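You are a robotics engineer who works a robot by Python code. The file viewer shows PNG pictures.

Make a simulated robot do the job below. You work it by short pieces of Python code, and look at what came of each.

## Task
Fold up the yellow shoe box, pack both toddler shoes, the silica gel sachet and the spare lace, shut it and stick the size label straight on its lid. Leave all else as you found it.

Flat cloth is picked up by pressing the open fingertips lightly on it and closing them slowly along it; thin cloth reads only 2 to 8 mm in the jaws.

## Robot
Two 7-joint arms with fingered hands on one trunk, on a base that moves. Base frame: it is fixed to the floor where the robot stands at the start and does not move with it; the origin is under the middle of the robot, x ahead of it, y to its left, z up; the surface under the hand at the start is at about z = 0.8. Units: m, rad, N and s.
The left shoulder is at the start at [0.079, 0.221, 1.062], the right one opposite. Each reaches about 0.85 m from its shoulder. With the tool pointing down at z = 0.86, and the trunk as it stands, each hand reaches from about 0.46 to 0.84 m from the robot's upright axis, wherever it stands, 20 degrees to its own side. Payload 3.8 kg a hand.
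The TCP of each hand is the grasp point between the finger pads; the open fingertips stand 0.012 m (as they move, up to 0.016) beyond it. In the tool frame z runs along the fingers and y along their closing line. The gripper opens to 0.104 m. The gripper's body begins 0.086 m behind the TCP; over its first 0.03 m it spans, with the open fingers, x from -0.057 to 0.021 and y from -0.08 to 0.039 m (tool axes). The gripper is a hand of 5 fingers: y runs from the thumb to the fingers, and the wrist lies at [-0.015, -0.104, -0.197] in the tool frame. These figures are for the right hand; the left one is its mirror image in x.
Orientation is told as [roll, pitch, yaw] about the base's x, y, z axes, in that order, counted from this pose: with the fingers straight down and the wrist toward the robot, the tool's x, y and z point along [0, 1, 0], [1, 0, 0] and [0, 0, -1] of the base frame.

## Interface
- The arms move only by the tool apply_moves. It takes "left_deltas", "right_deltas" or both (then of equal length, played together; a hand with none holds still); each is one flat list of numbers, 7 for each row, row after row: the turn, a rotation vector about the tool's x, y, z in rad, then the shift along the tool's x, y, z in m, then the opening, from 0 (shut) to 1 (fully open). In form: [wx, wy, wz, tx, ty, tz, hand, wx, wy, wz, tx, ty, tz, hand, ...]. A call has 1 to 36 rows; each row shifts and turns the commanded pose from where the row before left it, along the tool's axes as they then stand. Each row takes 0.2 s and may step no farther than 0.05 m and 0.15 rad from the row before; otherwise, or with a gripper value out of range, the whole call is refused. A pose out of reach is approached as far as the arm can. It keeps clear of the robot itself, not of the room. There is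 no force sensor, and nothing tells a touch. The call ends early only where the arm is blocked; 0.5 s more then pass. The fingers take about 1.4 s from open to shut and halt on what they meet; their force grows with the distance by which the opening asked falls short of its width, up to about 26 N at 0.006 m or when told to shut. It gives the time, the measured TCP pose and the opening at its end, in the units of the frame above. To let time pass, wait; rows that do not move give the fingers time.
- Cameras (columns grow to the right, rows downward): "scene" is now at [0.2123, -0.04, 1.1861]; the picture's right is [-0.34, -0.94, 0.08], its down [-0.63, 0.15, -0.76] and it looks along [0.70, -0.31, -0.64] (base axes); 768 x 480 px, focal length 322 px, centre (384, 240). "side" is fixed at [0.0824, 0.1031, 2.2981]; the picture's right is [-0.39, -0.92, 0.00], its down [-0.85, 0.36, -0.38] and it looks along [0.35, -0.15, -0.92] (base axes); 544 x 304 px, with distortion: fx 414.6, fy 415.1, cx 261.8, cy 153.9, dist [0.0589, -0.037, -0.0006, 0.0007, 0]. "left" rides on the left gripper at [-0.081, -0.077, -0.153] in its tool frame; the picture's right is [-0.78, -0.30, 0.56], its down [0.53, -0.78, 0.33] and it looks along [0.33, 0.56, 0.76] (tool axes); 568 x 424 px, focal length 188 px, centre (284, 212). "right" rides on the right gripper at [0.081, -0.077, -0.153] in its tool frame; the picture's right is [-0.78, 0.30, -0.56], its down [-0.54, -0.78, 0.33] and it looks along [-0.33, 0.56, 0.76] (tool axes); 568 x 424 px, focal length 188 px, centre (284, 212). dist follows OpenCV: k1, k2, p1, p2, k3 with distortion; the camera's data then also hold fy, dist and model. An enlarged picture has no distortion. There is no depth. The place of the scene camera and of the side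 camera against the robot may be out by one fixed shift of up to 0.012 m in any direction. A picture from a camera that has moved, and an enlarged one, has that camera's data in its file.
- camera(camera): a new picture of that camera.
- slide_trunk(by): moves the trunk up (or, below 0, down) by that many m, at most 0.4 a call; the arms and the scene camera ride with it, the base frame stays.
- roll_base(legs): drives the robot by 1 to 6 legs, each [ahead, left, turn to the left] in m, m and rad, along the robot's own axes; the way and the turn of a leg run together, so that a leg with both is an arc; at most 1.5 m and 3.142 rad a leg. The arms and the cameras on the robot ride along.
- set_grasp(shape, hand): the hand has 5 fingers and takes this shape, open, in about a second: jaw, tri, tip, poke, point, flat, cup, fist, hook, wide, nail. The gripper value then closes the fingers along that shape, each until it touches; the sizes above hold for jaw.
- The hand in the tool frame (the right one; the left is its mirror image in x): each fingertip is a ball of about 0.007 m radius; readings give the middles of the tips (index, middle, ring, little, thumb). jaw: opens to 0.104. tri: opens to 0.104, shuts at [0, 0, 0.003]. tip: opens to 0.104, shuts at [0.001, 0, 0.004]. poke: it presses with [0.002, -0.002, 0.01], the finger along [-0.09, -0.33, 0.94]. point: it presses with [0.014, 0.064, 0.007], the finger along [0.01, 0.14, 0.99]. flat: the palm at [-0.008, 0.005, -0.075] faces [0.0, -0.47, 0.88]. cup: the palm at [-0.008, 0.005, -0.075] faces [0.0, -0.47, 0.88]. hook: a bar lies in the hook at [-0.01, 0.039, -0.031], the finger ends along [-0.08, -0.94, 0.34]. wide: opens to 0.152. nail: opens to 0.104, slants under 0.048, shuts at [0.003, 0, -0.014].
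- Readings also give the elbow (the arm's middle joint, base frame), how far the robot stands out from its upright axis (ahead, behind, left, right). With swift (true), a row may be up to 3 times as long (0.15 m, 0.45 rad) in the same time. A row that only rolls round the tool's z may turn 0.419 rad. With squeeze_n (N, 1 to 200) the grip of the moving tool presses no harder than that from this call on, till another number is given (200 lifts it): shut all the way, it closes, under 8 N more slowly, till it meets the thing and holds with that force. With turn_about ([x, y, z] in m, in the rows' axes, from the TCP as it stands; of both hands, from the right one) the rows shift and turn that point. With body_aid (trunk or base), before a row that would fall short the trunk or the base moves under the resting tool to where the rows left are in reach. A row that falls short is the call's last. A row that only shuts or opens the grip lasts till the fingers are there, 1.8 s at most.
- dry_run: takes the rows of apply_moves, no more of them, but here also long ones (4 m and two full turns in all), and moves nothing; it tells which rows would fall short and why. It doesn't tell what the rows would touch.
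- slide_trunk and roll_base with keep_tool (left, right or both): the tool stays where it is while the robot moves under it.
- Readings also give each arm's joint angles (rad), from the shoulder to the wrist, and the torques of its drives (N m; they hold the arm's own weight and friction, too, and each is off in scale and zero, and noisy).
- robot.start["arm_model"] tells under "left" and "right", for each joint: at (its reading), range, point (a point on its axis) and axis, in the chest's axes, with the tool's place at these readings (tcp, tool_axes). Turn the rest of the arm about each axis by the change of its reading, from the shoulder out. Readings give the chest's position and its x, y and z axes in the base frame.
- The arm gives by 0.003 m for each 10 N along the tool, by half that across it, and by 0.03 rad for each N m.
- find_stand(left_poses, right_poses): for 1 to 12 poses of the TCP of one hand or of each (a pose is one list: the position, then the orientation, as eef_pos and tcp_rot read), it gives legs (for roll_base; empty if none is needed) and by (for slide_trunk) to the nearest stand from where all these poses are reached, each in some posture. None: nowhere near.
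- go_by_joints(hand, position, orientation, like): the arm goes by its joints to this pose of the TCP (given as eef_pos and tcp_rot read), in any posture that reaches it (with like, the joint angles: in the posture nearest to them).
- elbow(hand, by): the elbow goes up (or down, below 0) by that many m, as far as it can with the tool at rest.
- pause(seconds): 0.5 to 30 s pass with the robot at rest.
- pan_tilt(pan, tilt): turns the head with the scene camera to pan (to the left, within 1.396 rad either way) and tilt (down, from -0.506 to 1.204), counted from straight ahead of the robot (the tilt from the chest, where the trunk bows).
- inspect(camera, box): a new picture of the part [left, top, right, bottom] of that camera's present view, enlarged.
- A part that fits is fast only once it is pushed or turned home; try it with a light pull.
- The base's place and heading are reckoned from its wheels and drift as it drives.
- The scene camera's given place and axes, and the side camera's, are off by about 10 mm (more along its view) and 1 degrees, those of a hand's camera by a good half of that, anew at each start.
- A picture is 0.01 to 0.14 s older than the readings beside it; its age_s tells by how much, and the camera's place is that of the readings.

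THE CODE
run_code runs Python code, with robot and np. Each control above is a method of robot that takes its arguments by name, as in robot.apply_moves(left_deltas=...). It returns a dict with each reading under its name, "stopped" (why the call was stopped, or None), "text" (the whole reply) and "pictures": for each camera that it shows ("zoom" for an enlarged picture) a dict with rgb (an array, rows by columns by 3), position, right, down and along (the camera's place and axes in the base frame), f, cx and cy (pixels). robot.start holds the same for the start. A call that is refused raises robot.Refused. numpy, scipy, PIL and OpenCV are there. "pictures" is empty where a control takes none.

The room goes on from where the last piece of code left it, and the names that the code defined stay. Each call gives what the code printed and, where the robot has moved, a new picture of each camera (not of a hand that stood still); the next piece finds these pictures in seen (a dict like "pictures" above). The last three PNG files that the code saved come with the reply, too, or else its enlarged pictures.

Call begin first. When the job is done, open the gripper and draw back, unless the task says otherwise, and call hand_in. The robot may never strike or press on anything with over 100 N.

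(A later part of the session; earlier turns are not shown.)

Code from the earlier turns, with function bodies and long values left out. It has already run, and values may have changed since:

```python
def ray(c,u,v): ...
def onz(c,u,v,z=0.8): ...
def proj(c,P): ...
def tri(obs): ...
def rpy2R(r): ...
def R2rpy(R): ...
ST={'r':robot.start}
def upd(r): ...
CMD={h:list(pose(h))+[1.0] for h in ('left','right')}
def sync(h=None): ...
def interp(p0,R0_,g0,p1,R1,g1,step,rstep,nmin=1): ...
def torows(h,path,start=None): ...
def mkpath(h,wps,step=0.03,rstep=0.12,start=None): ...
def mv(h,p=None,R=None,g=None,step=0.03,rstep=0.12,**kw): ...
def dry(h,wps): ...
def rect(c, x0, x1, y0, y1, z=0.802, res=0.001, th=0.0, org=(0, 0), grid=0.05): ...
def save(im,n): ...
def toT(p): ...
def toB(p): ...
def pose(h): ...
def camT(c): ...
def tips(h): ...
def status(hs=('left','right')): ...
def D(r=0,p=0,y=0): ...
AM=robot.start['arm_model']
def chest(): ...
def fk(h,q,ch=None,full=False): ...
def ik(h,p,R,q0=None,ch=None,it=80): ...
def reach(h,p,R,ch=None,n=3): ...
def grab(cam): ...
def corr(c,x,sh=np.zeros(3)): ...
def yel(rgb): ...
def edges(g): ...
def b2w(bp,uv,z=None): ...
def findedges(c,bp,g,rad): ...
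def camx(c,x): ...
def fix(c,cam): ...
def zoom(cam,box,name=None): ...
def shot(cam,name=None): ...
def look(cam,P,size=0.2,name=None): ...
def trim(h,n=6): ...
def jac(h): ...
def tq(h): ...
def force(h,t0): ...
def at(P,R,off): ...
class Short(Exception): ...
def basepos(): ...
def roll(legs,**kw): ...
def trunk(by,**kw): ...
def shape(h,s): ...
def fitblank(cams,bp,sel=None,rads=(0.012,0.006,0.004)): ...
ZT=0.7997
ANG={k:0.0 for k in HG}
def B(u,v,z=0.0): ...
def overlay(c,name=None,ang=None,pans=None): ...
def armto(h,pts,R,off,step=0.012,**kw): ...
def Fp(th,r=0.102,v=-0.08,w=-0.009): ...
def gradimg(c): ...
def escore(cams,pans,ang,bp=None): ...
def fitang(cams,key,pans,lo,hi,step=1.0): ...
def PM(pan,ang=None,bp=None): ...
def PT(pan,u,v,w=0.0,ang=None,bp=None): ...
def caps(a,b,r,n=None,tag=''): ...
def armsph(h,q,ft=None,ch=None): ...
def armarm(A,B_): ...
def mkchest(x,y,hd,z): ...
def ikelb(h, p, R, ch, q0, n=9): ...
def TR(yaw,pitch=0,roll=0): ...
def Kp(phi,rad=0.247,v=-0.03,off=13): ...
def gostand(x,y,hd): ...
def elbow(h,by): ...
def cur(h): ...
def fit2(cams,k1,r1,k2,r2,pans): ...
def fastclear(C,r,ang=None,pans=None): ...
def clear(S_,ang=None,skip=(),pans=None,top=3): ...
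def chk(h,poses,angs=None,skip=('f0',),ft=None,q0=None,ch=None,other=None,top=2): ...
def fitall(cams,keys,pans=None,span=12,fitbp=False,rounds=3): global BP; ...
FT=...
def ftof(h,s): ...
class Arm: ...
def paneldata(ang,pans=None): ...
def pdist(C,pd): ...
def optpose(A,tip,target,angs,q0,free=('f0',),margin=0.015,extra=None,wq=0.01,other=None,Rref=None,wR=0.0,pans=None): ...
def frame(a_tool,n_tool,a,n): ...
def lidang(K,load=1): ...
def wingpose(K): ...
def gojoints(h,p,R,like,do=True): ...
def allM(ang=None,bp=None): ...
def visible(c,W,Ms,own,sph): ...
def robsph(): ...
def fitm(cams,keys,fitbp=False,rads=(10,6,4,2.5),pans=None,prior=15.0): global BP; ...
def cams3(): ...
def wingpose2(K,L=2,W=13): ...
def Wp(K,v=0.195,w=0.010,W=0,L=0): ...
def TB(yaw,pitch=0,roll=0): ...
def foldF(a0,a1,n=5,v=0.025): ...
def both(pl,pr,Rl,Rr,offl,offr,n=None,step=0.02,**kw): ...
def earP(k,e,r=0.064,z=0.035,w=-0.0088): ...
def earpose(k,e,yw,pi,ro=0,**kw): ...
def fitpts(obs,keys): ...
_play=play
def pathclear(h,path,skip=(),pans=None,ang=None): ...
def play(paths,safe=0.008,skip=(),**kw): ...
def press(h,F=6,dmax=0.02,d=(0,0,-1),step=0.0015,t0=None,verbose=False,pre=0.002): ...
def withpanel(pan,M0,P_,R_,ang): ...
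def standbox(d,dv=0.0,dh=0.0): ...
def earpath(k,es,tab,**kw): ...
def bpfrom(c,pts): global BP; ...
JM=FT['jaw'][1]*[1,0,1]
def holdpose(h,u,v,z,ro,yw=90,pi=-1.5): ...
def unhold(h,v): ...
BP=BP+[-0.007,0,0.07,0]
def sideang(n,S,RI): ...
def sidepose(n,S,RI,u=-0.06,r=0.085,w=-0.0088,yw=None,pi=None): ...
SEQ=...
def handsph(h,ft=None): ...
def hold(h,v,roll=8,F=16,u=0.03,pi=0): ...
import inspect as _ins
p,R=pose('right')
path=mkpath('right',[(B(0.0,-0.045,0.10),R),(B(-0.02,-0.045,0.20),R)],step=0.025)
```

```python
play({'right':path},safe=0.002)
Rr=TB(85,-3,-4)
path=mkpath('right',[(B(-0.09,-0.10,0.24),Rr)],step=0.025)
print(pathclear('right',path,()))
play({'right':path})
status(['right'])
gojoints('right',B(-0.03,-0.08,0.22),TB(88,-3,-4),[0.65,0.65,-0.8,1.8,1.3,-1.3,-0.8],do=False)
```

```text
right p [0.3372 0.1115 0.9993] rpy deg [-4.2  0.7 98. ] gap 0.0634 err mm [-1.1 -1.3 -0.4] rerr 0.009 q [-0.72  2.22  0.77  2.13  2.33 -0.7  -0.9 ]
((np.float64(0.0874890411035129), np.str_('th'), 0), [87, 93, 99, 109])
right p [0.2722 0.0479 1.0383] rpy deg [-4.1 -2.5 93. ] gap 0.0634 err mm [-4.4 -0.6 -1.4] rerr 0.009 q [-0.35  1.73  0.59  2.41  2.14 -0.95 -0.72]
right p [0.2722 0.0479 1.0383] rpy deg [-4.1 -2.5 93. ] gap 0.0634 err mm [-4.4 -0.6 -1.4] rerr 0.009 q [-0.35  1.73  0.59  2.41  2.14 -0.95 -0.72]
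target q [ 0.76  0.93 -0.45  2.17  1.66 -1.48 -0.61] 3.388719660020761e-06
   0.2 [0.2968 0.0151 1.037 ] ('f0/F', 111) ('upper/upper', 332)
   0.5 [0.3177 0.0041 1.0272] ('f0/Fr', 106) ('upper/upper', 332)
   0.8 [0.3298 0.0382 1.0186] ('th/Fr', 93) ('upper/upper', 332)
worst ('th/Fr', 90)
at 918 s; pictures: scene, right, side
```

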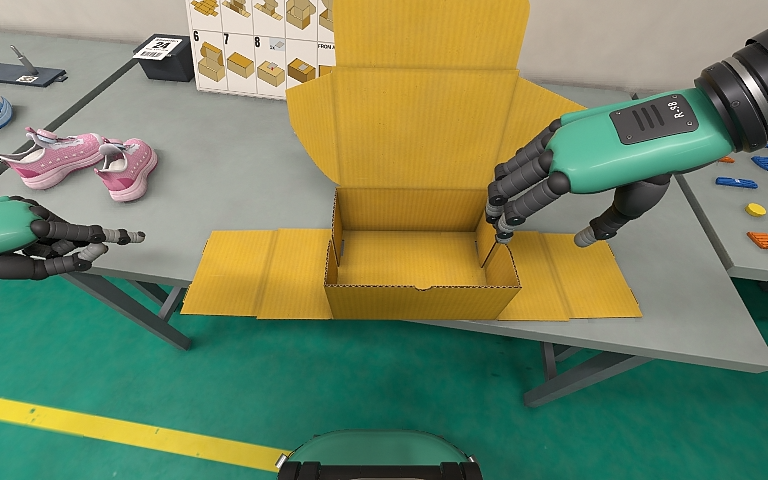

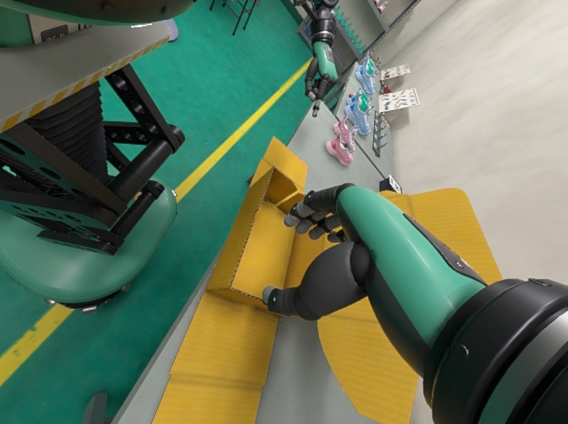

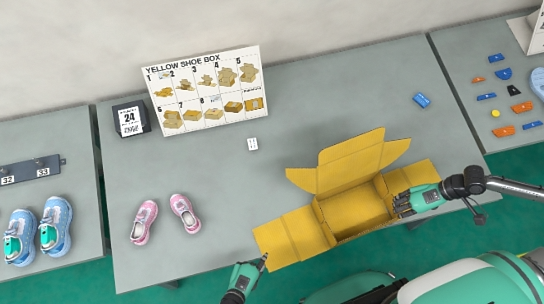

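```python
print(AM['right']['range'])
gojoints('right',B(-0.01,-0.05,0.19),TB(88,-3,-4),[0.65,0.65,-0.8,1.8,1.3,-1.3,-0.8],do=True)
h='right';v=-0.045;u=0.03
path=mkpath(h,[holdpose(h,0.015,v*0.7,0.16,-4,pi=0),holdpose(h,u,v*0.8,0.10,-4,pi=0),holdpose(h,u,v,0.035,-4,pi=0)],step=0.025)
print(pathclear(h,path,()))
chk(h,[(x[0],x[1]) for x in path])
```

```text
[[-1.15192, 2.96706], [-0.40143, 2.56563], [-2.56563, 2.56563], [0.03491, 2.51327], [-2.86234, 2.86234], [-2.00713, 2.00713], [-3.00197, 3.00197]]
target q [ 0.78  0.82 -0.55  2.1   1.54 -1.46 -0.61] 9.123669558465315e-05
   0.2 [0.304  0.0114 1.0319] ('f0/F', 108) ('upper/upper', 332)
   0.5 [0.3314 0.0047 1.0102] ('f0/Fr', 91) ('upper/upper', 332)
   0.8 [0.3464 0.0561 0.9918] ('th/Fr', 64) ('upper/upper', 332)
worst ('th/Fr', 62)
right p [0.3487 0.1089 0.9898] rpy deg [-4.  -3.  96.1] gap 0.0634 err mm [-0.2 -0.3  0.1] rerr 0.002 q [ 0.79  0.82 -0.55  2.09  1.54 -1.46 -0.62]
None
((np.float64(0.006256262856450839), np.str_('th0'), 7), [55, 45, 35, 24, 15, 15, 9, 6])
0 e0 [ 0.81  0.77 -0.6   2.06  1.49 -1.47 -0.63] [('f3/L', 55), ('f2/L', 66)] 
1 e0 [ 0.83  0.73 -0.65  2.01  1.45 -1.47 -0.65] [('f3/L', 46), ('f2/L', 56)] 
2 e0 [ 0.8   0.73 -0.67  1.99  1.43 -1.44 -0.69] [('f3/L', 35), ('f3/K', 45)] 
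3 e0 [ 0.77  0.73 -0.68  1.96  1.4  -1.41 -0.73] [('f3/L', 25), ('f3/K', 27)] 
4 e0 [ 0.75  0.72 -0.7   1.92  1.39 -1.38 -0.77] [('f3/L', 15), ('f3/K', 15)] 
5 e0 [ 0.71  0.73 -0.71  1.9   1.37 -1.34 -0.81] [('f3/K', 15), ('f3/L', 16)] 
6 e0 [ 0.67  0.73 -0.72  1.87  1.35 -1.3  -0.85] [('th0/Kr', 9), ('th/Kr', 15)] 
7 e0 [ 0.64  0.73 -0.73  1.84  1.34 -1.27 -0.89] [('th0/Kr', 6), ('th/Kr', 12)]
at 920 s; pictures: scene, right, side
```

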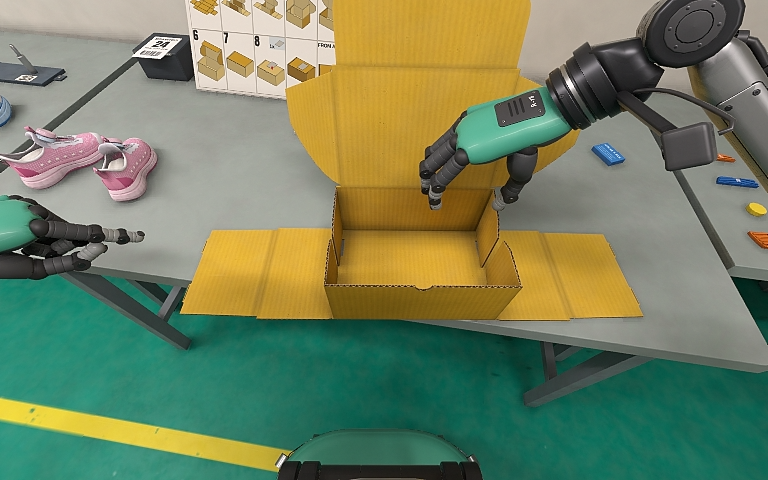

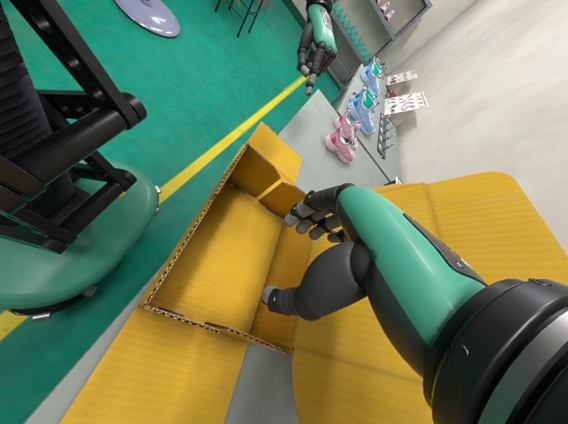

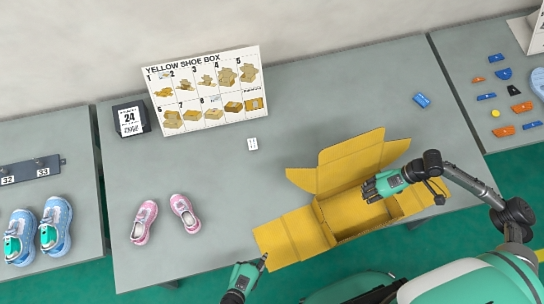

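```python
play({h:path},safe=0.002)
play({h:mkpath(h,[holdpose(h,u,v,0.016,-4,pi=0)],step=0.01)},safe=None)
t0R=press(h,8,dmax=0.02,step=0.002)
zc=(CMD[h][0]+CMD[h][1]@(JM))[2]-ZT
print(zc)
for ro in (0,4,8):
    p_,R_=holdpose(h,u,v,zc-0.001,ro,pi=0); chk(h,[(p_,R_)],skip=('f0','f1','f2','th0'),top=3)
status(['right']); print(tips('right'))
```

```text
right p [0.3765 0.1181 0.8381] rpy deg [-4.   0.1 97.9] gap 0.0634 err mm [-0.1 -0.   0.1] rerr 0.002 q [ 0.64  0.73 -0.73  1.85  1.34 -1.27 -0.89]
right p [0.3756 0.119  0.8193] rpy deg [-3.9  0.1 97.9] gap 0.0634 err mm [-1.1  0.8  0.3] rerr 0.004 q [ 0.61  0.72 -0.74  1.82  1.32 -1.24 -0.92]
press right s 0.008 p [0.3768 0.1191 0.8156] err [0.1 0.9 6.6] f [-1.   0.9  9.3]
0.006000000000000005
0 e0 [ 0.64  0.68 -0.76  1.73  1.36 -1.28 -0.94] [('th/base', -5), ('th/table', -4), ('palm/K', 7)] 
0 e0 [ 0.67  0.65 -0.76  1.67  1.4  -1.33 -0.94] [('th/base', -5), ('th/table', -3), ('palm/K', 1)] 
0 e0 [ 0.71  0.62 -0.77  1.6   1.44 -1.39 -0.93] [('palm/K', -6), ('palm/L', -6), ('w6/Wr', -6)] 
right p [0.3768 0.1191 0.8156] rpy deg [-4.1 -0.2 97.9] gap 0.0628 err mm [0.1 0.9 6.6] rerr 0.005 q [ 0.61  0.72 -0.74  1.8   1.32 -1.23 -0.94]
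[[0.3662 0.1562 0.8115]
 [0.3832 0.1596 0.8124]
 [0.3982 0.1613 0.8185]
 [0.4126 0.1652 0.8307]
 [0.3828 0.0804 0.8127]]
at 926 s; pictures: scene, right, side
```

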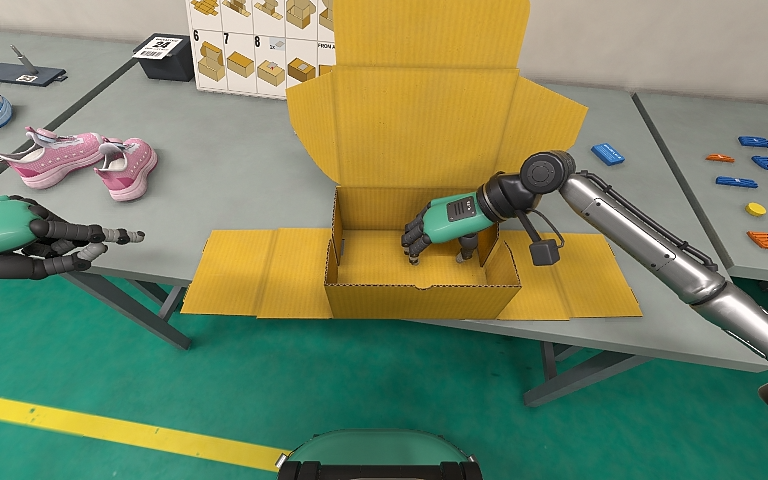

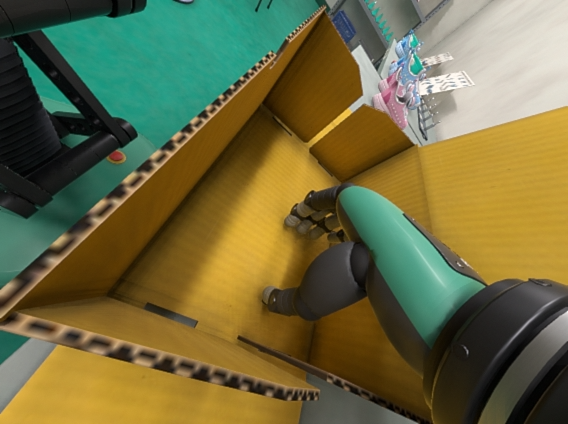

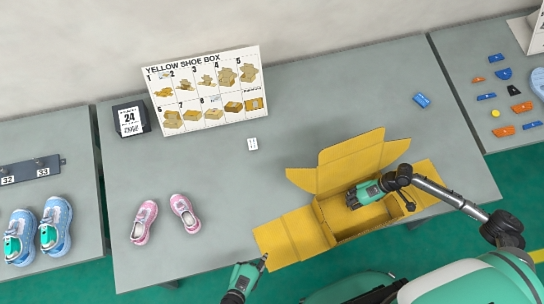

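```python
play({h:mkpath(h,[holdpose(h,u,v,zc-0.001,7,pi=0)],rstep=0.03)},safe=None)
press(h,16,dmax=0.012,step=0.002,t0=t0R); print(tips(h)[:,2])
cs=cams3()
try: print(SEQ)
except Exception as e: print(e)
```

```text
right p [0.3785 0.12   0.8141] rpy deg [ 6.4 -0.6 97.9] gap 0.0628 err mm [1.  1.8 4. ] rerr 0.014 q [ 0.7   0.64 -0.76  1.64  1.43 -1.37 -0.93]
press right s 0.008 p [0.3772 0.1199 0.8158] err [-0.3  1.7 13.7] f [ 0.7  3.1 19. ]
[0.8123 0.8117 0.8145 0.824  0.8115]
[(0, 0, -0.026), (15, 0, -0.02), (40, 0, -0.0088), (65, 0, -0.0088), (90, 0, -0.0088), (90, 45, -0.0088), (90, 90, -0.0088), (90, 125, -0.0088)]
at 930 s; pictures: scene, right, side
```

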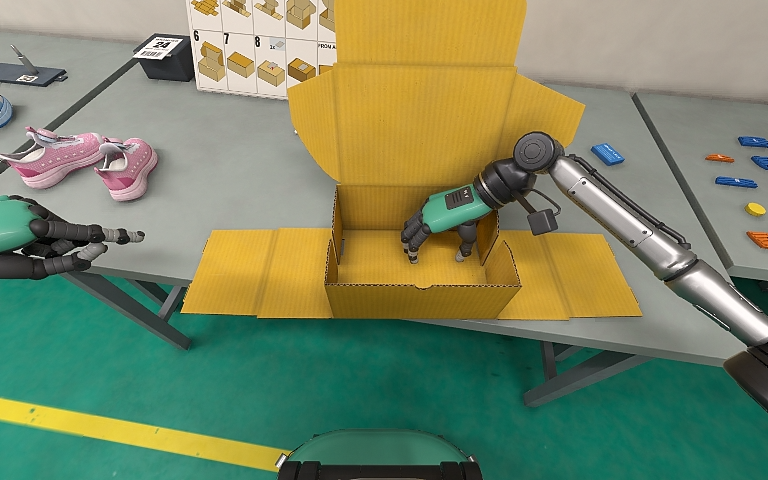

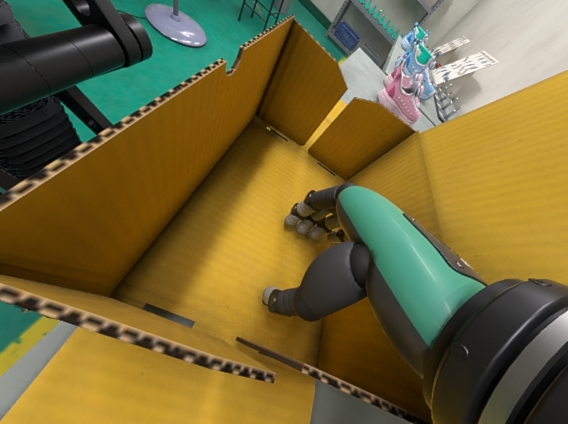

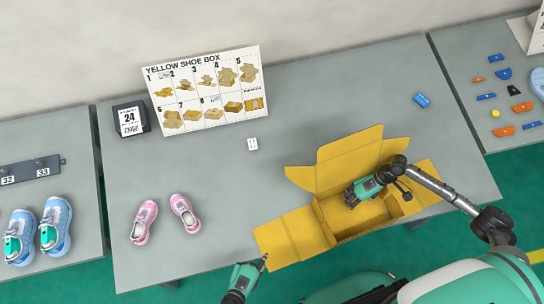

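```python
fitm(cs,['F','K','L','T','Fl','Kl','Fr','Kr','Wl','Wr'],True)
overlay(cs[0],'o.png')
poses=[sidepose('l',S,RI,w=w) for S,RI,w in SEQ]
angs=[sideang('l',S,RI) for S,RI,w in SEQ]
p0,R0=sidepose('l',0,0,w=-0.032)
fd=R0@np.array([0,0.14,0.99])
print(p0,fd, p0+R0@ftof('left','point')[0])
chk('left',[(p0-fd*0.10,R0),(p0-fd*0.05,R0),(p0,R0)],skip=())
chk('left',poses,angs,other=cur('right'))
```

```text
{'F': '88.6±0.1', 'K': '89.0±0.1', 'L': '-17.2±0.3', 'T': '1.9±0.8', 'Fl': '90.3±0.4', 'Kl': '90.0±0.4', 'Fr': '89.5±0.1', 'Kr': '92.7±0.1', 'Wl': '-39.5±0.3', 'Wr': '4.1±0.9'} BP [0.353  0.16   0.1401] n 1965 med 0.5
[0.2294 0.5285 0.733 ] [ 0.4374 -0.6014 -0.6684] [0.2468 0.4834 0.7686]
0 e0 [-0.39  0.67  0.52  1.43  2.16 -1.53 -1.8 ] [('f0/Il', 43), ('th/Il', 79)] 
1 e0 [-0.31  0.63  0.41  1.41  2.11 -1.46 -1.84] [('f0/Il', -5), ('th/Il', 33)] 
2 e0 [-0.23  0.57  0.3   1.35  2.06 -1.4  -1.88] [('f0/Il', 2), ('th/Il', 18)] 
0 e0 [-0.25  0.6   0.29  1.37  2.09 -1.38 -1.88] [('th/Il', 12), ('f1/Il', 25)] ('f0/f0', 330)
1 e0 [-0.3   0.66  0.35  1.52  2.14 -1.41 -1.76] [('th/Il', 16), ('f1/Il', 32)] ('f0/f0', 322)
2 e0 [-0.33  0.71  0.4   1.78  2.2  -1.39 -1.55] [('th/Il', 21), ('f1/Il', 38)] ('f0/f0', 290)
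3 e0 [-0.27  0.72  0.32  1.98  2.21 -1.29 -1.39] [('th/Il', 34), ('f1/Il', 51)] ('f0/palm', 248)
4 e0 [-0.12  0.7   0.08  2.08  2.14 -1.15 -1.31] [('th/Il', 38), ('f1/Il', 55)] ('f0/palm', 182)
5 e0 [ 0.08  0.81 -0.19  2.18  1.87 -0.99 -1.05] [('th/Il', 30), ('f1/Il', 42)] ('f0/palm', 126)
6 e0 [ 0.53  0.84 -0.62  2.2   1.42 -1.15 -0.56] [('th/Il', 21), ('f2/Il', 27)] ('f0/palm', 83)
7 e0 [ 0.68  0.75 -0.81  2.14  1.23 -1.35 -0.45] [('th0/Il', 3), ('th0/Rl', 3)] ('f0/f0', 74)
at 930 s; pictures: o.png
```

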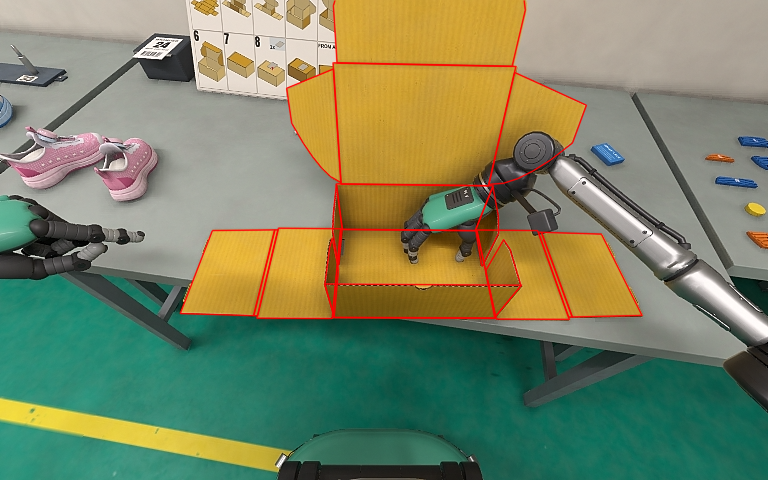

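```python
dh=fd*[1,1,0]; dh/=np.linalg.norm(dh)
path=mkpath('left',[(p0-dh*0.07+[0,0,0.13],R0),(p0-dh*0.07,R0),(p0-dh*0.02,R0),(p0,R0,None,0.01)],step=0.025)
print(pathclear('left',path,()))
play({'left':path},safe=0.0)
print(tips('left')[0]); status()
```

```text
((np.float64(0.0017538464282236873), np.str_('f0'), 13), [124, 113, 102, 94, 74, 55, 38, 27, 27, 38, 24, 12, 7, 1])
left p [0.2291 0.5284 0.7335] rpy deg [  0.2 -40.  -54.2] gap 0.0 err mm [-0.2 -0.1  0.5] rerr 1.159 q [-0.22  0.54  0.34  1.35  2.01 -1.44 -1.87]
[0.1869 0.5095 0.771 ]
left p [0.2291 0.5284 0.7335] rpy deg [  0.2 -40.  -54.2] gap 0.0 err mm [-0.2 -0.1  0.5] rerr 1.159 q [-0.22  0.54  0.34  1.35  2.01 -1.44 -1.87]
right p [0.3771 0.1194 0.8158] rpy deg [ 6.  -1.3 98.2] gap 0.0619 err mm [-0.4  1.2 13.7] rerr 1.17 q [ 0.69  0.63 -0.75  1.63  1.44 -1.36 -0.95]
at 934 s; pictures: scene, left, side
```

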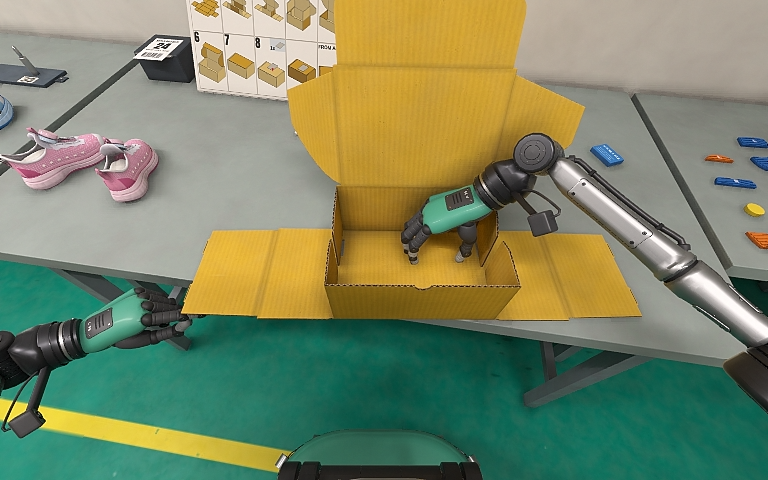

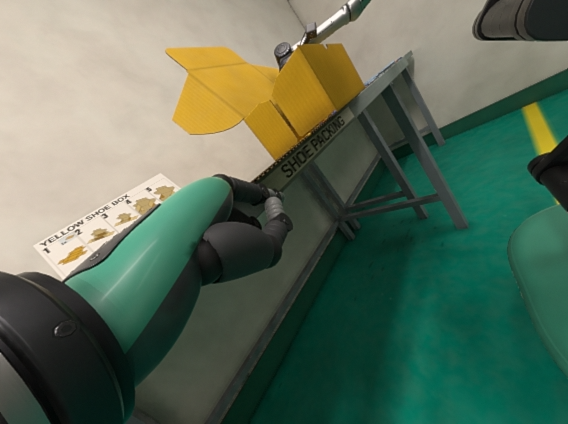

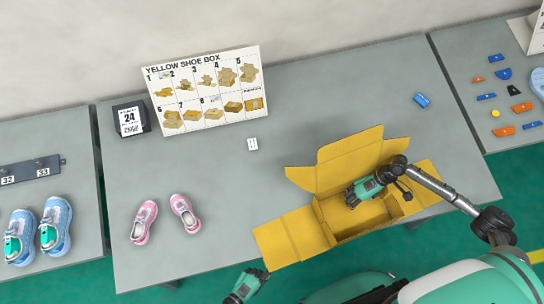

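```python
Rs0=R0.copy(); ps0=p0.copy()
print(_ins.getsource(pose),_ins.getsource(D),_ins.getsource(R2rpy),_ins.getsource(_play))
R0=np.array([[0,1,0],[1,0,0],[0,0,-1.]]).T
status(); print(tips('left')[0])
import types
gl=set()
for k,f in list(globals().items()):
    if isinstance(f,types.FunctionType) and f.__module__==mv.__module__:
        def walk(c):
            gl.update(c.co_names)
            for x in c.co_consts:
                if isinstance(x,types.CodeType): walk(x)
        walk(f.__code__)
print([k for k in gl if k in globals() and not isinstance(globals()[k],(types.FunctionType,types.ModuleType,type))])
```

```text
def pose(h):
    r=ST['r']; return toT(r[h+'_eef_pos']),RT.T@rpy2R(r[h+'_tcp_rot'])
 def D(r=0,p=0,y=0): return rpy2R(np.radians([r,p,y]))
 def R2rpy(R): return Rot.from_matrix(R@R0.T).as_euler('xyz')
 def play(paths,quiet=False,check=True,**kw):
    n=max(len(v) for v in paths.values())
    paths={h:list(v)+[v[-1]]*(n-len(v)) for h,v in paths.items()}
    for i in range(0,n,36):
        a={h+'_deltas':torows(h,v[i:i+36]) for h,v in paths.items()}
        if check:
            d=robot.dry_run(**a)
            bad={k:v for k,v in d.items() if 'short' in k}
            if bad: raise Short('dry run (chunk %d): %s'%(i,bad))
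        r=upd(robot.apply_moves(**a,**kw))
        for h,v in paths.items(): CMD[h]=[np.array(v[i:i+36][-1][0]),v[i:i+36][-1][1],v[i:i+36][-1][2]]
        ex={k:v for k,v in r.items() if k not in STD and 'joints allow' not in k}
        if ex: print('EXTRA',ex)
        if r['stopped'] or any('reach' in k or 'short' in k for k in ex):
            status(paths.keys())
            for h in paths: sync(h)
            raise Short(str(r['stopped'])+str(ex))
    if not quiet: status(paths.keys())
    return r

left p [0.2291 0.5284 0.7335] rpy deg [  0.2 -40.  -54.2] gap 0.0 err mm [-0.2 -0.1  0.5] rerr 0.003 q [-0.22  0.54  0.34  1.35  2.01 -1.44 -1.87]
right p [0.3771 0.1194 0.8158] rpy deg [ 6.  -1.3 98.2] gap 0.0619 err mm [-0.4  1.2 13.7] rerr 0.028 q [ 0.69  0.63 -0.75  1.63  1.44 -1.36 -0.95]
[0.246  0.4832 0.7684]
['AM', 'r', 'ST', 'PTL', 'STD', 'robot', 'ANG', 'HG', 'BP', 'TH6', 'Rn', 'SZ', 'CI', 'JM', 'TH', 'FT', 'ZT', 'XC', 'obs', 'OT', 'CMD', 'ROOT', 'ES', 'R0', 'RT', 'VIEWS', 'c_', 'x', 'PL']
at 934 s; pictures: none, as the robot has not moved
```

```python
def sidepath(n,seq,ds=5.0,**kw):
    out=[]
    for a,b in zip(seq[:-1],seq[1:]):
        a=np.array(a,float);b=np.array(b,float); m=max(1,int(np.ceil(max(abs(b[0]-a[0]),abs(b[1]-a[1])*0.6)/ds)))
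        for t in np.linspace(0,1,m+1)[1:]:
            S_,RI_,w_=a+(b-a)*t; out.append(sidepose(n,S_,RI_,w=w_,**kw))
    return out
tL=tq('left')
play({'left':mkpath('left',sidepath('l',[(0,0,-0.032),(2,0,-0.026),(15,0,-0.02),(40,0,-0.0088)],4))},safe=None)
print(force('left',tL))
```

```text
left p [0.2418 0.4867 0.8872] rpy deg [  0.2 -44.3 -63. ] gap 0.096 err mm [-2.   0.9 -0.6] rerr 0.004 q [-0.3   0.64  0.44  1.78  2.14 -1.45 -1.51]
[-1.1055 -0.5168 -1.6781]
at 937 s; pictures: scene, left, side
```

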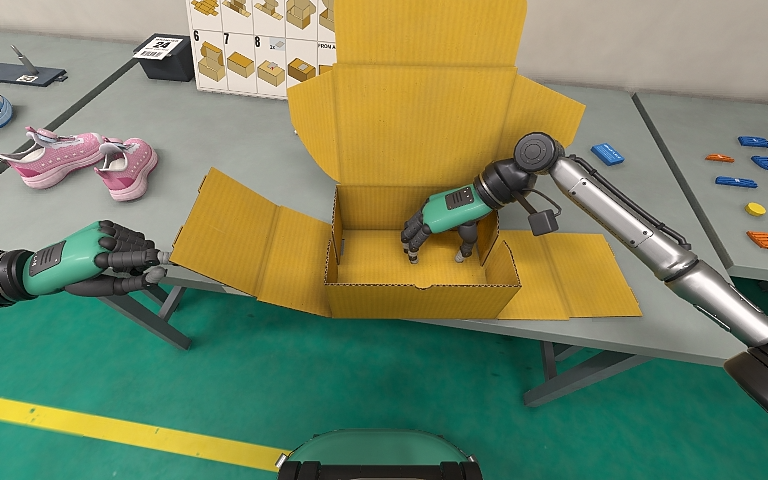

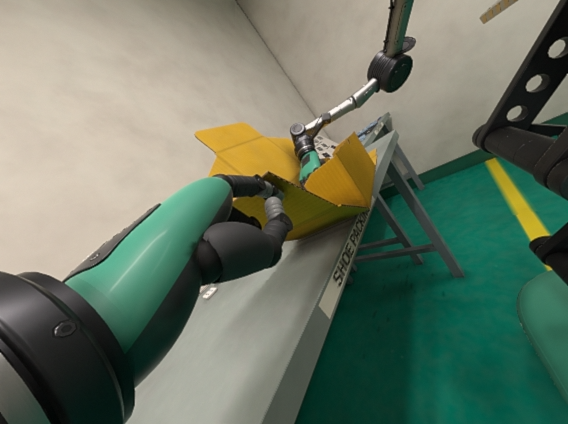

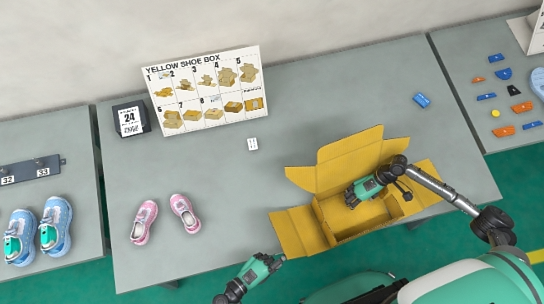

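```python
print(ST['r']['left_fingertips']); print(CMD['left'][2])
cs=cams3()
ANG.update(sideang('l',32,20))
fitm(cs,['Sl','Rl','Il'],False,rads=(14,10,6,4,2.5),pans=['Sl','Il'])
overlay(cs[0],'o.png')
print(np.linalg.inv(PM('Il'))@np.r_[tips('left')[0],1])
```

```text
[[-0.0131, 0.0611, 0.0018], [0.01, -0.0073, -0.0564], [0.0248, -0.0102, -0.063], [0.0376, -0.0099, -0.0673], [-0.0177, 0.0296, -0.0272]]
1.0
{'Sl': '34.1±0.3', 'Rl': '-6.3±7.1', 'Il': '22.3±7.0'} BP [0.353  0.16   0.1401] n 253 med 0.28
[-0.0622  0.3364 -0.0095  1.    ]
at 937 s; pictures: o.png
```

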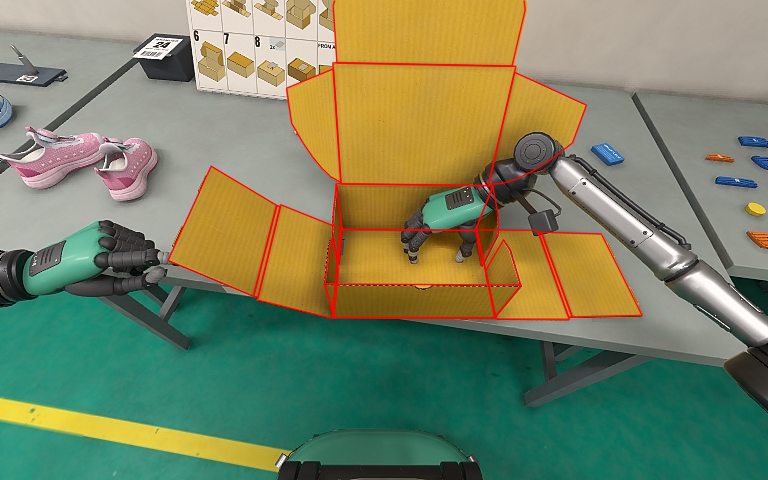

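```python
play({'left':mkpath('left',sidepath('l',[(40,0,-0.0088),(85,0,-0.0088),(90,20,-0.0088),(90,60,-0.0088)],4))},safe=None)
print(force('left',tL))
cs=cams3()
ANG.update(sideang('l',86,62))
fitm(cs,['Sl','Rl','Il'],False,rads=(14,10,6,4,2.5),pans=['Sl','Il'])
overlay(cs[0],'o.png')
print(np.linalg.inv(PM('Il'))@np.r_[tips('left')[0],1])
```

```text
left p [0.282  0.2615 0.948 ] rpy deg [  0.1 -29.7 -74.6] gap 0.096 err mm [-1.6  0.6  2.4] rerr 0.009 q [ 0.16  0.75 -0.24  2.22  1.64 -1.1  -0.86]
[-4.2133  3.7011  0.2227]
{'Sl': '89.1±0.1', 'Rl': '44.1±2.9', 'Il': '12.8±3.0'} BP [0.353  0.16   0.1401] n 254 med 0.5
[-0.0628  0.3407 -0.0095  1.    ]
at 942 s; pictures: scene, left, side, o.png
```

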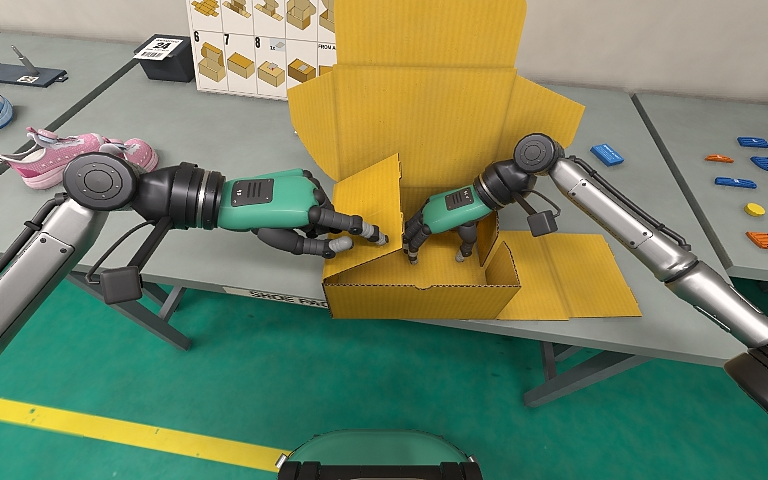

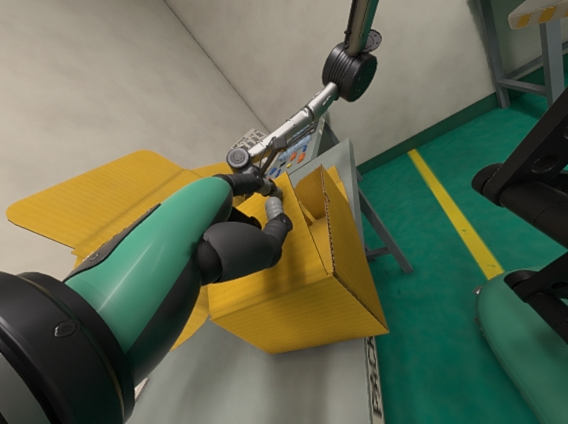

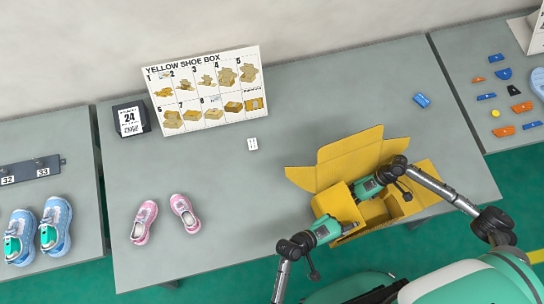

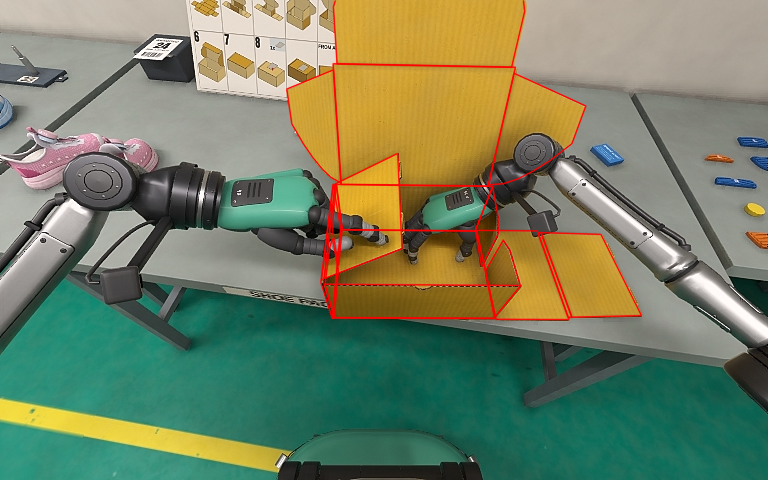

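```python
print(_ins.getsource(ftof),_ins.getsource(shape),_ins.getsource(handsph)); print(FT['jaw'],FT['jaw6'])
FJ0=np.array([[0.006,0.007,0.004],[-0.011,0.007,0.004],[-0.027,0.008,0],[-0.042,0.01,-0.012],[0,-0.008,0.003]])
def jawft(h,g):
    A=np.array([FJ0,np.array(FT['jaw6']),np.array(FT['jaw'])]); G=[0,0.6,1]
    o=np.array([[np.interp(g,G,A[:,i,j]) for j in range(3)] for i in range(5)])
    return o*([1,1,1] if h=='right' else [-1,1,1])
def rollpose(n,RI,r,hT,S=90,u=-0.035,wf=-0.0088,wt=-0.0088):
    s=1 if n=='l' else -1; h='left' if s>0 else 'right'; a=sideang(n,S,RI)
    F_=PT('I'+n,u,s*(0.25+r),wf,a); T_=PT('S'+n,u,s*(0.244-hT),wt,a)
    d=F_-T_; dist=np.linalg.norm(d); pi=-np.degrees(np.arcsin(d[2]/dist))
    g=float(np.clip((dist-0.015)/0.104,0,1)); R=TB(-s*90,pi); ft=jawft(h,g); mid=(ft[0]+ft[1])/2
    return at(F_,R,mid),R,g
RSEQ=[(60,0.085,0.015),(75,0.078,0.02),(90,0.072,0.025),(110,0.068,0.035),(135,0.064,0.048),(160,0.062,0.058),(178,0.062,0.062)]
q=None
for RI_,r_,hT in RSEQ:
    p_,R_,g_=rollpose('l',RI_,r_,hT); print(RI_,np.round(np.degrees(R2rpy(R_))),round(g_,2),end=' ')
    chk('left',[(p_,R_)],[sideang('l',90,RI_)],skip=('f0','f1','f2','th0'),ft=jawft('left',g_),other=cur('right'),top=3)
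    print('      right',clear(cur('right'),sideang('l',90,RI_),pans=['Il'],top=1))
```

```text
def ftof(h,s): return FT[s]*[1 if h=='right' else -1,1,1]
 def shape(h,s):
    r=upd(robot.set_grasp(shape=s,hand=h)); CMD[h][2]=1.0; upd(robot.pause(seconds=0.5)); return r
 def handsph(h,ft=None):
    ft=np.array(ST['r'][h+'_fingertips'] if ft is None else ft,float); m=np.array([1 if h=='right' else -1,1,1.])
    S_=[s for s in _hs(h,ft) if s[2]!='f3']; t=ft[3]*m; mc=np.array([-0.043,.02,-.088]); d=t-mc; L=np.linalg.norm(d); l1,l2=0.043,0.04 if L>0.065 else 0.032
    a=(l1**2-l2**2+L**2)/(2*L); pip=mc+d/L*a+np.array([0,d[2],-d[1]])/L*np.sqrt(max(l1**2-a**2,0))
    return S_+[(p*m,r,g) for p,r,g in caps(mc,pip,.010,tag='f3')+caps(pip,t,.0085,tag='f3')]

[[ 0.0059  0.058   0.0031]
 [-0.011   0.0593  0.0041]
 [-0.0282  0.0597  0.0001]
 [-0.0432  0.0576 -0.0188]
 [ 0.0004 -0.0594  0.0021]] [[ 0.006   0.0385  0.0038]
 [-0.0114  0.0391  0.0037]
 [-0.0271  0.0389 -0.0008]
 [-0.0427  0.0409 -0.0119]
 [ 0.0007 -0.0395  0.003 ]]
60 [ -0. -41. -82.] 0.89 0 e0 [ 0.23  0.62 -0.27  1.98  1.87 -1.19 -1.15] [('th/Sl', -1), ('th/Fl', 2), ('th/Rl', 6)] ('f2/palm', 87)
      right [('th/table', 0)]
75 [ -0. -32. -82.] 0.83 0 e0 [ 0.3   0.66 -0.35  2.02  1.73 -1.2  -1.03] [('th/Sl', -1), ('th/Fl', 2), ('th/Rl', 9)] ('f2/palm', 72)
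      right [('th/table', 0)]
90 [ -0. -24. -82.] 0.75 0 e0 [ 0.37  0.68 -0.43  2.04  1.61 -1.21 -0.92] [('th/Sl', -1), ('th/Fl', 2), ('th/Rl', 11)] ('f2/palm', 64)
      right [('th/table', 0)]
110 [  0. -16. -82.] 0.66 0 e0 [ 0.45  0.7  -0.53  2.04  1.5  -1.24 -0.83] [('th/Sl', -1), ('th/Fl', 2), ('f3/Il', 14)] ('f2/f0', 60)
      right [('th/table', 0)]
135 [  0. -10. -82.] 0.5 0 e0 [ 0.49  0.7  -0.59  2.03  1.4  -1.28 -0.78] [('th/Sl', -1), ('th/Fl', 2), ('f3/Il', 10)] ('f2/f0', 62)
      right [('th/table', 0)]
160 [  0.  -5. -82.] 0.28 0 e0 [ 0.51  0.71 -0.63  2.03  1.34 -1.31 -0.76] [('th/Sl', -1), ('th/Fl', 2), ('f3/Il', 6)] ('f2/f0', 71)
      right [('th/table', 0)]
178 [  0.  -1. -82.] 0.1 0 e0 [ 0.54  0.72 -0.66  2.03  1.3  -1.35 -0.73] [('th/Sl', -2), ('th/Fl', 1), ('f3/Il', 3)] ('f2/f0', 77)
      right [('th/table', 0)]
at 942 s; pictures: none, as the robot has not moved
```

```python
Sr_=cur('right'); C_=np.array([s[0] for s in Sr_]); r_=np.array([s[1] for s in Sr_])
for RI_ in (60,75,90,105,120,135,150):
    d=fastclear(C_,r_,sideang('l',90,RI_),['Il'])['Il']; print(RI_,int(d.min()*1000),Sr_[d.argmin()][2],end='; ')
pp,Rp=sidepose('l',90,60,u=-0.045,yw=90,pi=-20)
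play({'left':mkpath('left',[(pp,Rp)],step=0.01,rstep=0.05)},safe=None)
shape('left','jaw'); status(['left']); print(tips('left'))
```

```text
60 70 palm; 75 41 palm; 90 20 palm; 105 12 f2; 120 6 f2; 135 25 f2; 150 54 f2; left p [0.3019 0.2668 0.9561] rpy deg [  0.3 -20.4 -82.2] gap 0.0002 err mm [-3.3  0.5  1.6] rerr 0.009 q [ 0.46  0.72 -0.4   2.08  1.62 -1.31 -0.81]
left p [0.3031 0.2661 0.9557] rpy deg [  0.3 -20.5 -82.2] gap 0.098 err mm [-2.1 -0.2  1.2] rerr 0.01 q [ 0.46  0.72 -0.4   2.08  1.62 -1.31 -0.81]
[[0.3051 0.211  0.9732]
 [0.3225 0.2086 0.9751]
 [0.3374 0.2151 0.9764]
 [0.3515 0.226  0.9933]
 [0.2959 0.3219 0.9341]]
at 946 s; pictures: scene, left, side
```

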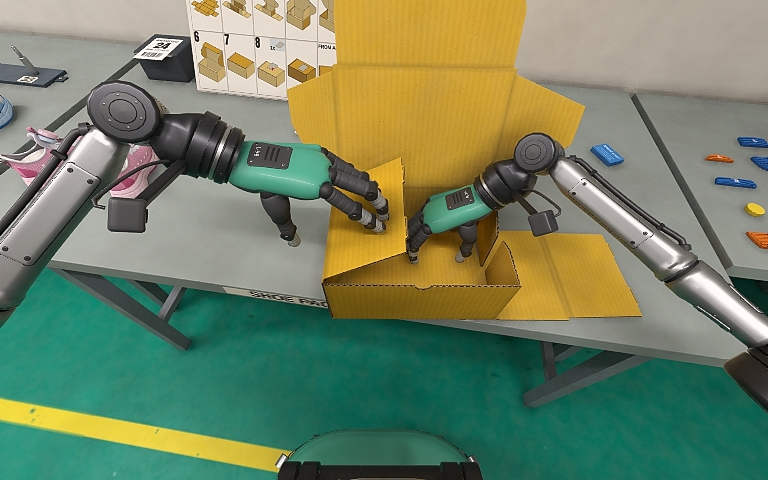

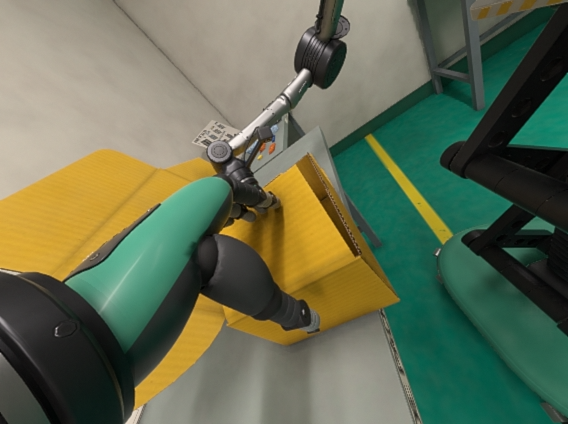

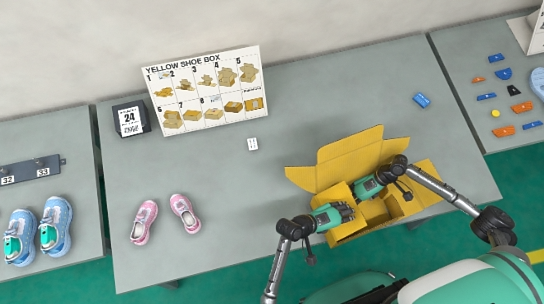

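```python
def rollpath(n,seq,ds=5,**kw):
    out=[]
    for a,b in zip(seq[:-1],seq[1:]):
        a=np.array(a,float);b=np.array(b,float); m=max(1,int(np.ceil(abs(b[0]-a[0])/ds)))
        for t in np.linspace(0,1,m+1)[1:]: out.append(rollpose(n,*(a+(b-a)*t),**kw))
    return out
wp=[rollpose('l',75,0.080,0.018,wt=-0.02)]+rollpath('l',[(75,0.080,0.018),(90,0.074,0.025),(100,0.071,0.03)],wt=-0.0105)
play({'left':mkpath('left',wp,step=0.008,rstep=0.04)},safe=None)
cs=cams3()
ANG.update(sideang('l',89,100))
fitm(cs,['Sl','Rl','Il','F','K'],True,rads=(10,6,4,2.5))
overlay(cs[0],'o.png')
print(np.linalg.inv(PM('Il'))@np.r_[tips('left')[0],1],np.linalg.inv(PM('Sl'))@np.r_[tips('left')[4],1])
```

```text
left p [0.3003 0.2508 0.9069] rpy deg [  0.2 -19.4 -82.2] gap 0.0857 err mm [-1.9  0.8  1.6] rerr 0.005 q [ 0.39  0.68 -0.47  2.05  1.53 -1.24 -0.87]
{'Sl': '90.2±0.1', 'Rl': '76.7±1.9', 'Il': '19.9±1.9', 'F': '88.8±0.1', 'K': '90.0±0.1'} BP [0.353  0.1609 0.1377] n 1377 med 0.48
[-0.0465  0.323  -0.0091  1.    ] [-0.0397  0.2153 -0.0097  1.    ]
at 949 s; pictures: scene, left, side, o.png
```

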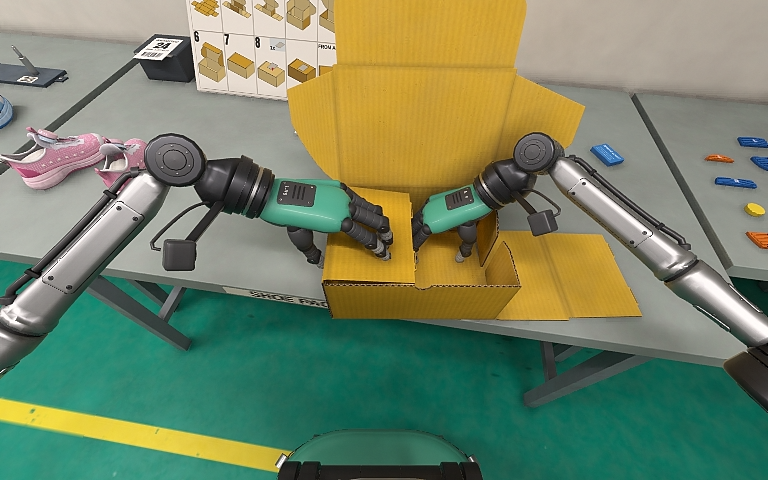

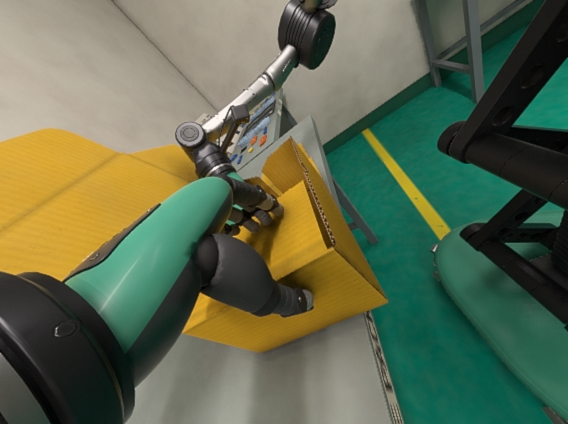

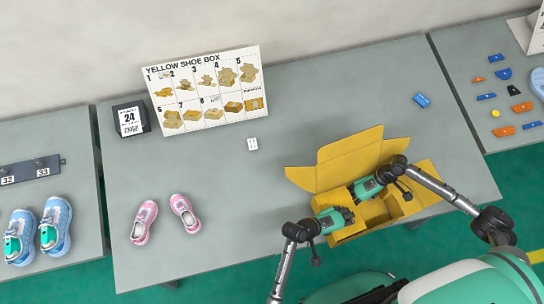

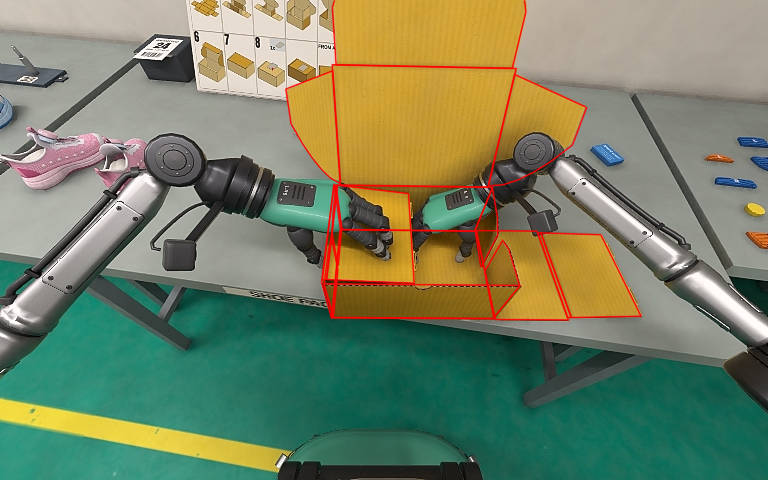

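```python
zoom('scene',[300,170,460,300],'z.png'); c=shot('right','r.png')
```

```text
at 949 s; pictures: z.png, r.png
```

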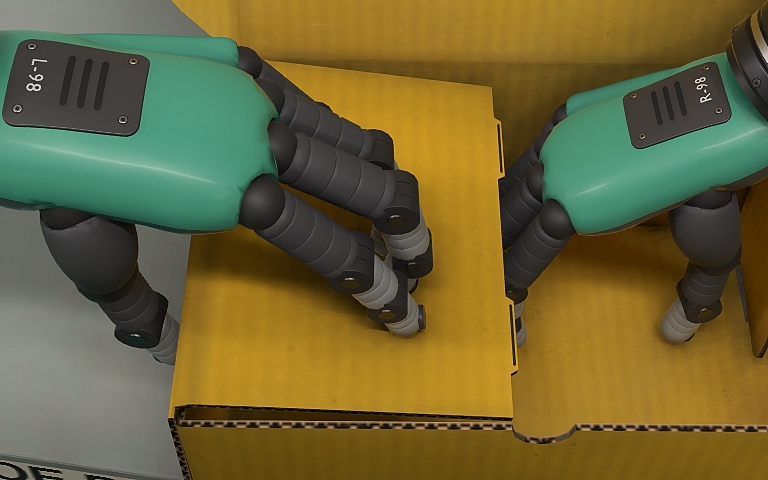

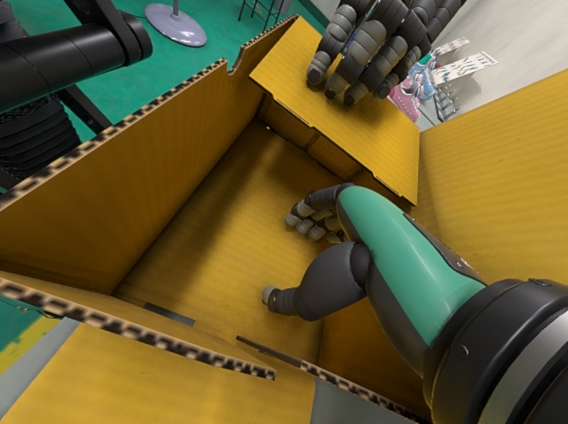

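```python
for a,b in [((100,0.071,0.03),(112,0.068,0.036)),((112,0.068,0.036),(125,0.066,0.043)),((125,0.066,0.043),(142,0.064,0.051))]:
    play({'left':mkpath('left',rollpath('l',[a,b],ds=4,wt=-0.0105),step=0.008,rstep=0.04)},safe=None)
    print(force('left',tL),force('right',t0R))
cs=cams3()
ANG.update(sideang('l',89,140))
fitm(cs,['Sl','Rl','Il'],False,rads=(10,6,4,2.5),pans=['Sl','Il'])
overlay(cs[1],'o.png')
print(np.linalg.inv(PM('Il'))@np.r_[tips('left')[0],1],np.linalg.inv(PM('Sl'))@np.r_[tips('left')[4],1])
```

```text
left p [0.3011 0.2544 0.8963] rpy deg [ -0.  -15.2 -82.1] gap 0.0793 err mm [-1.1  1.1  1.1] rerr 0.003 q [ 0.43  0.69 -0.51  2.05  1.47 -1.27 -0.83]
[-3.8669  1.6655  0.562 ] [ 1.3853  3.0564 17.6171]
left p [0.2999 0.2559 0.8854] rpy deg [  0.2 -11.3 -82.3] gap 0.0787 err mm [-1.7 -0.7  0.6] rerr 0.005 q [ 0.46  0.68 -0.55  2.04  1.41 -1.3  -0.8 ]
[-3.7195  1.4602 -0.0173] [ 1.2482  3.1974 18.6626]
left p [0.3005 0.2623 0.8746] rpy deg [  0.1  -7.4 -82.4] gap 0.0687 err mm [-0.4 -0.1  1.2] rerr 0.007 q [ 0.48  0.69 -0.59  2.04  1.36 -1.32 -0.78]
[-3.4601  1.0999  1.1171] [ 0.7253  2.1882 17.6173]
{'Sl': '89.3±0.1', 'Rl': '81.1±3.1', 'Il': '53.4±3.2'} BP [0.353  0.1609 0.1377] n 138 med 0.47
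[-0.0445  0.3216 -0.0097  1.    ] [-0.0377  0.1937 -0.0149  1.    ]
at 953 s; pictures: scene, left, side, o.png
```

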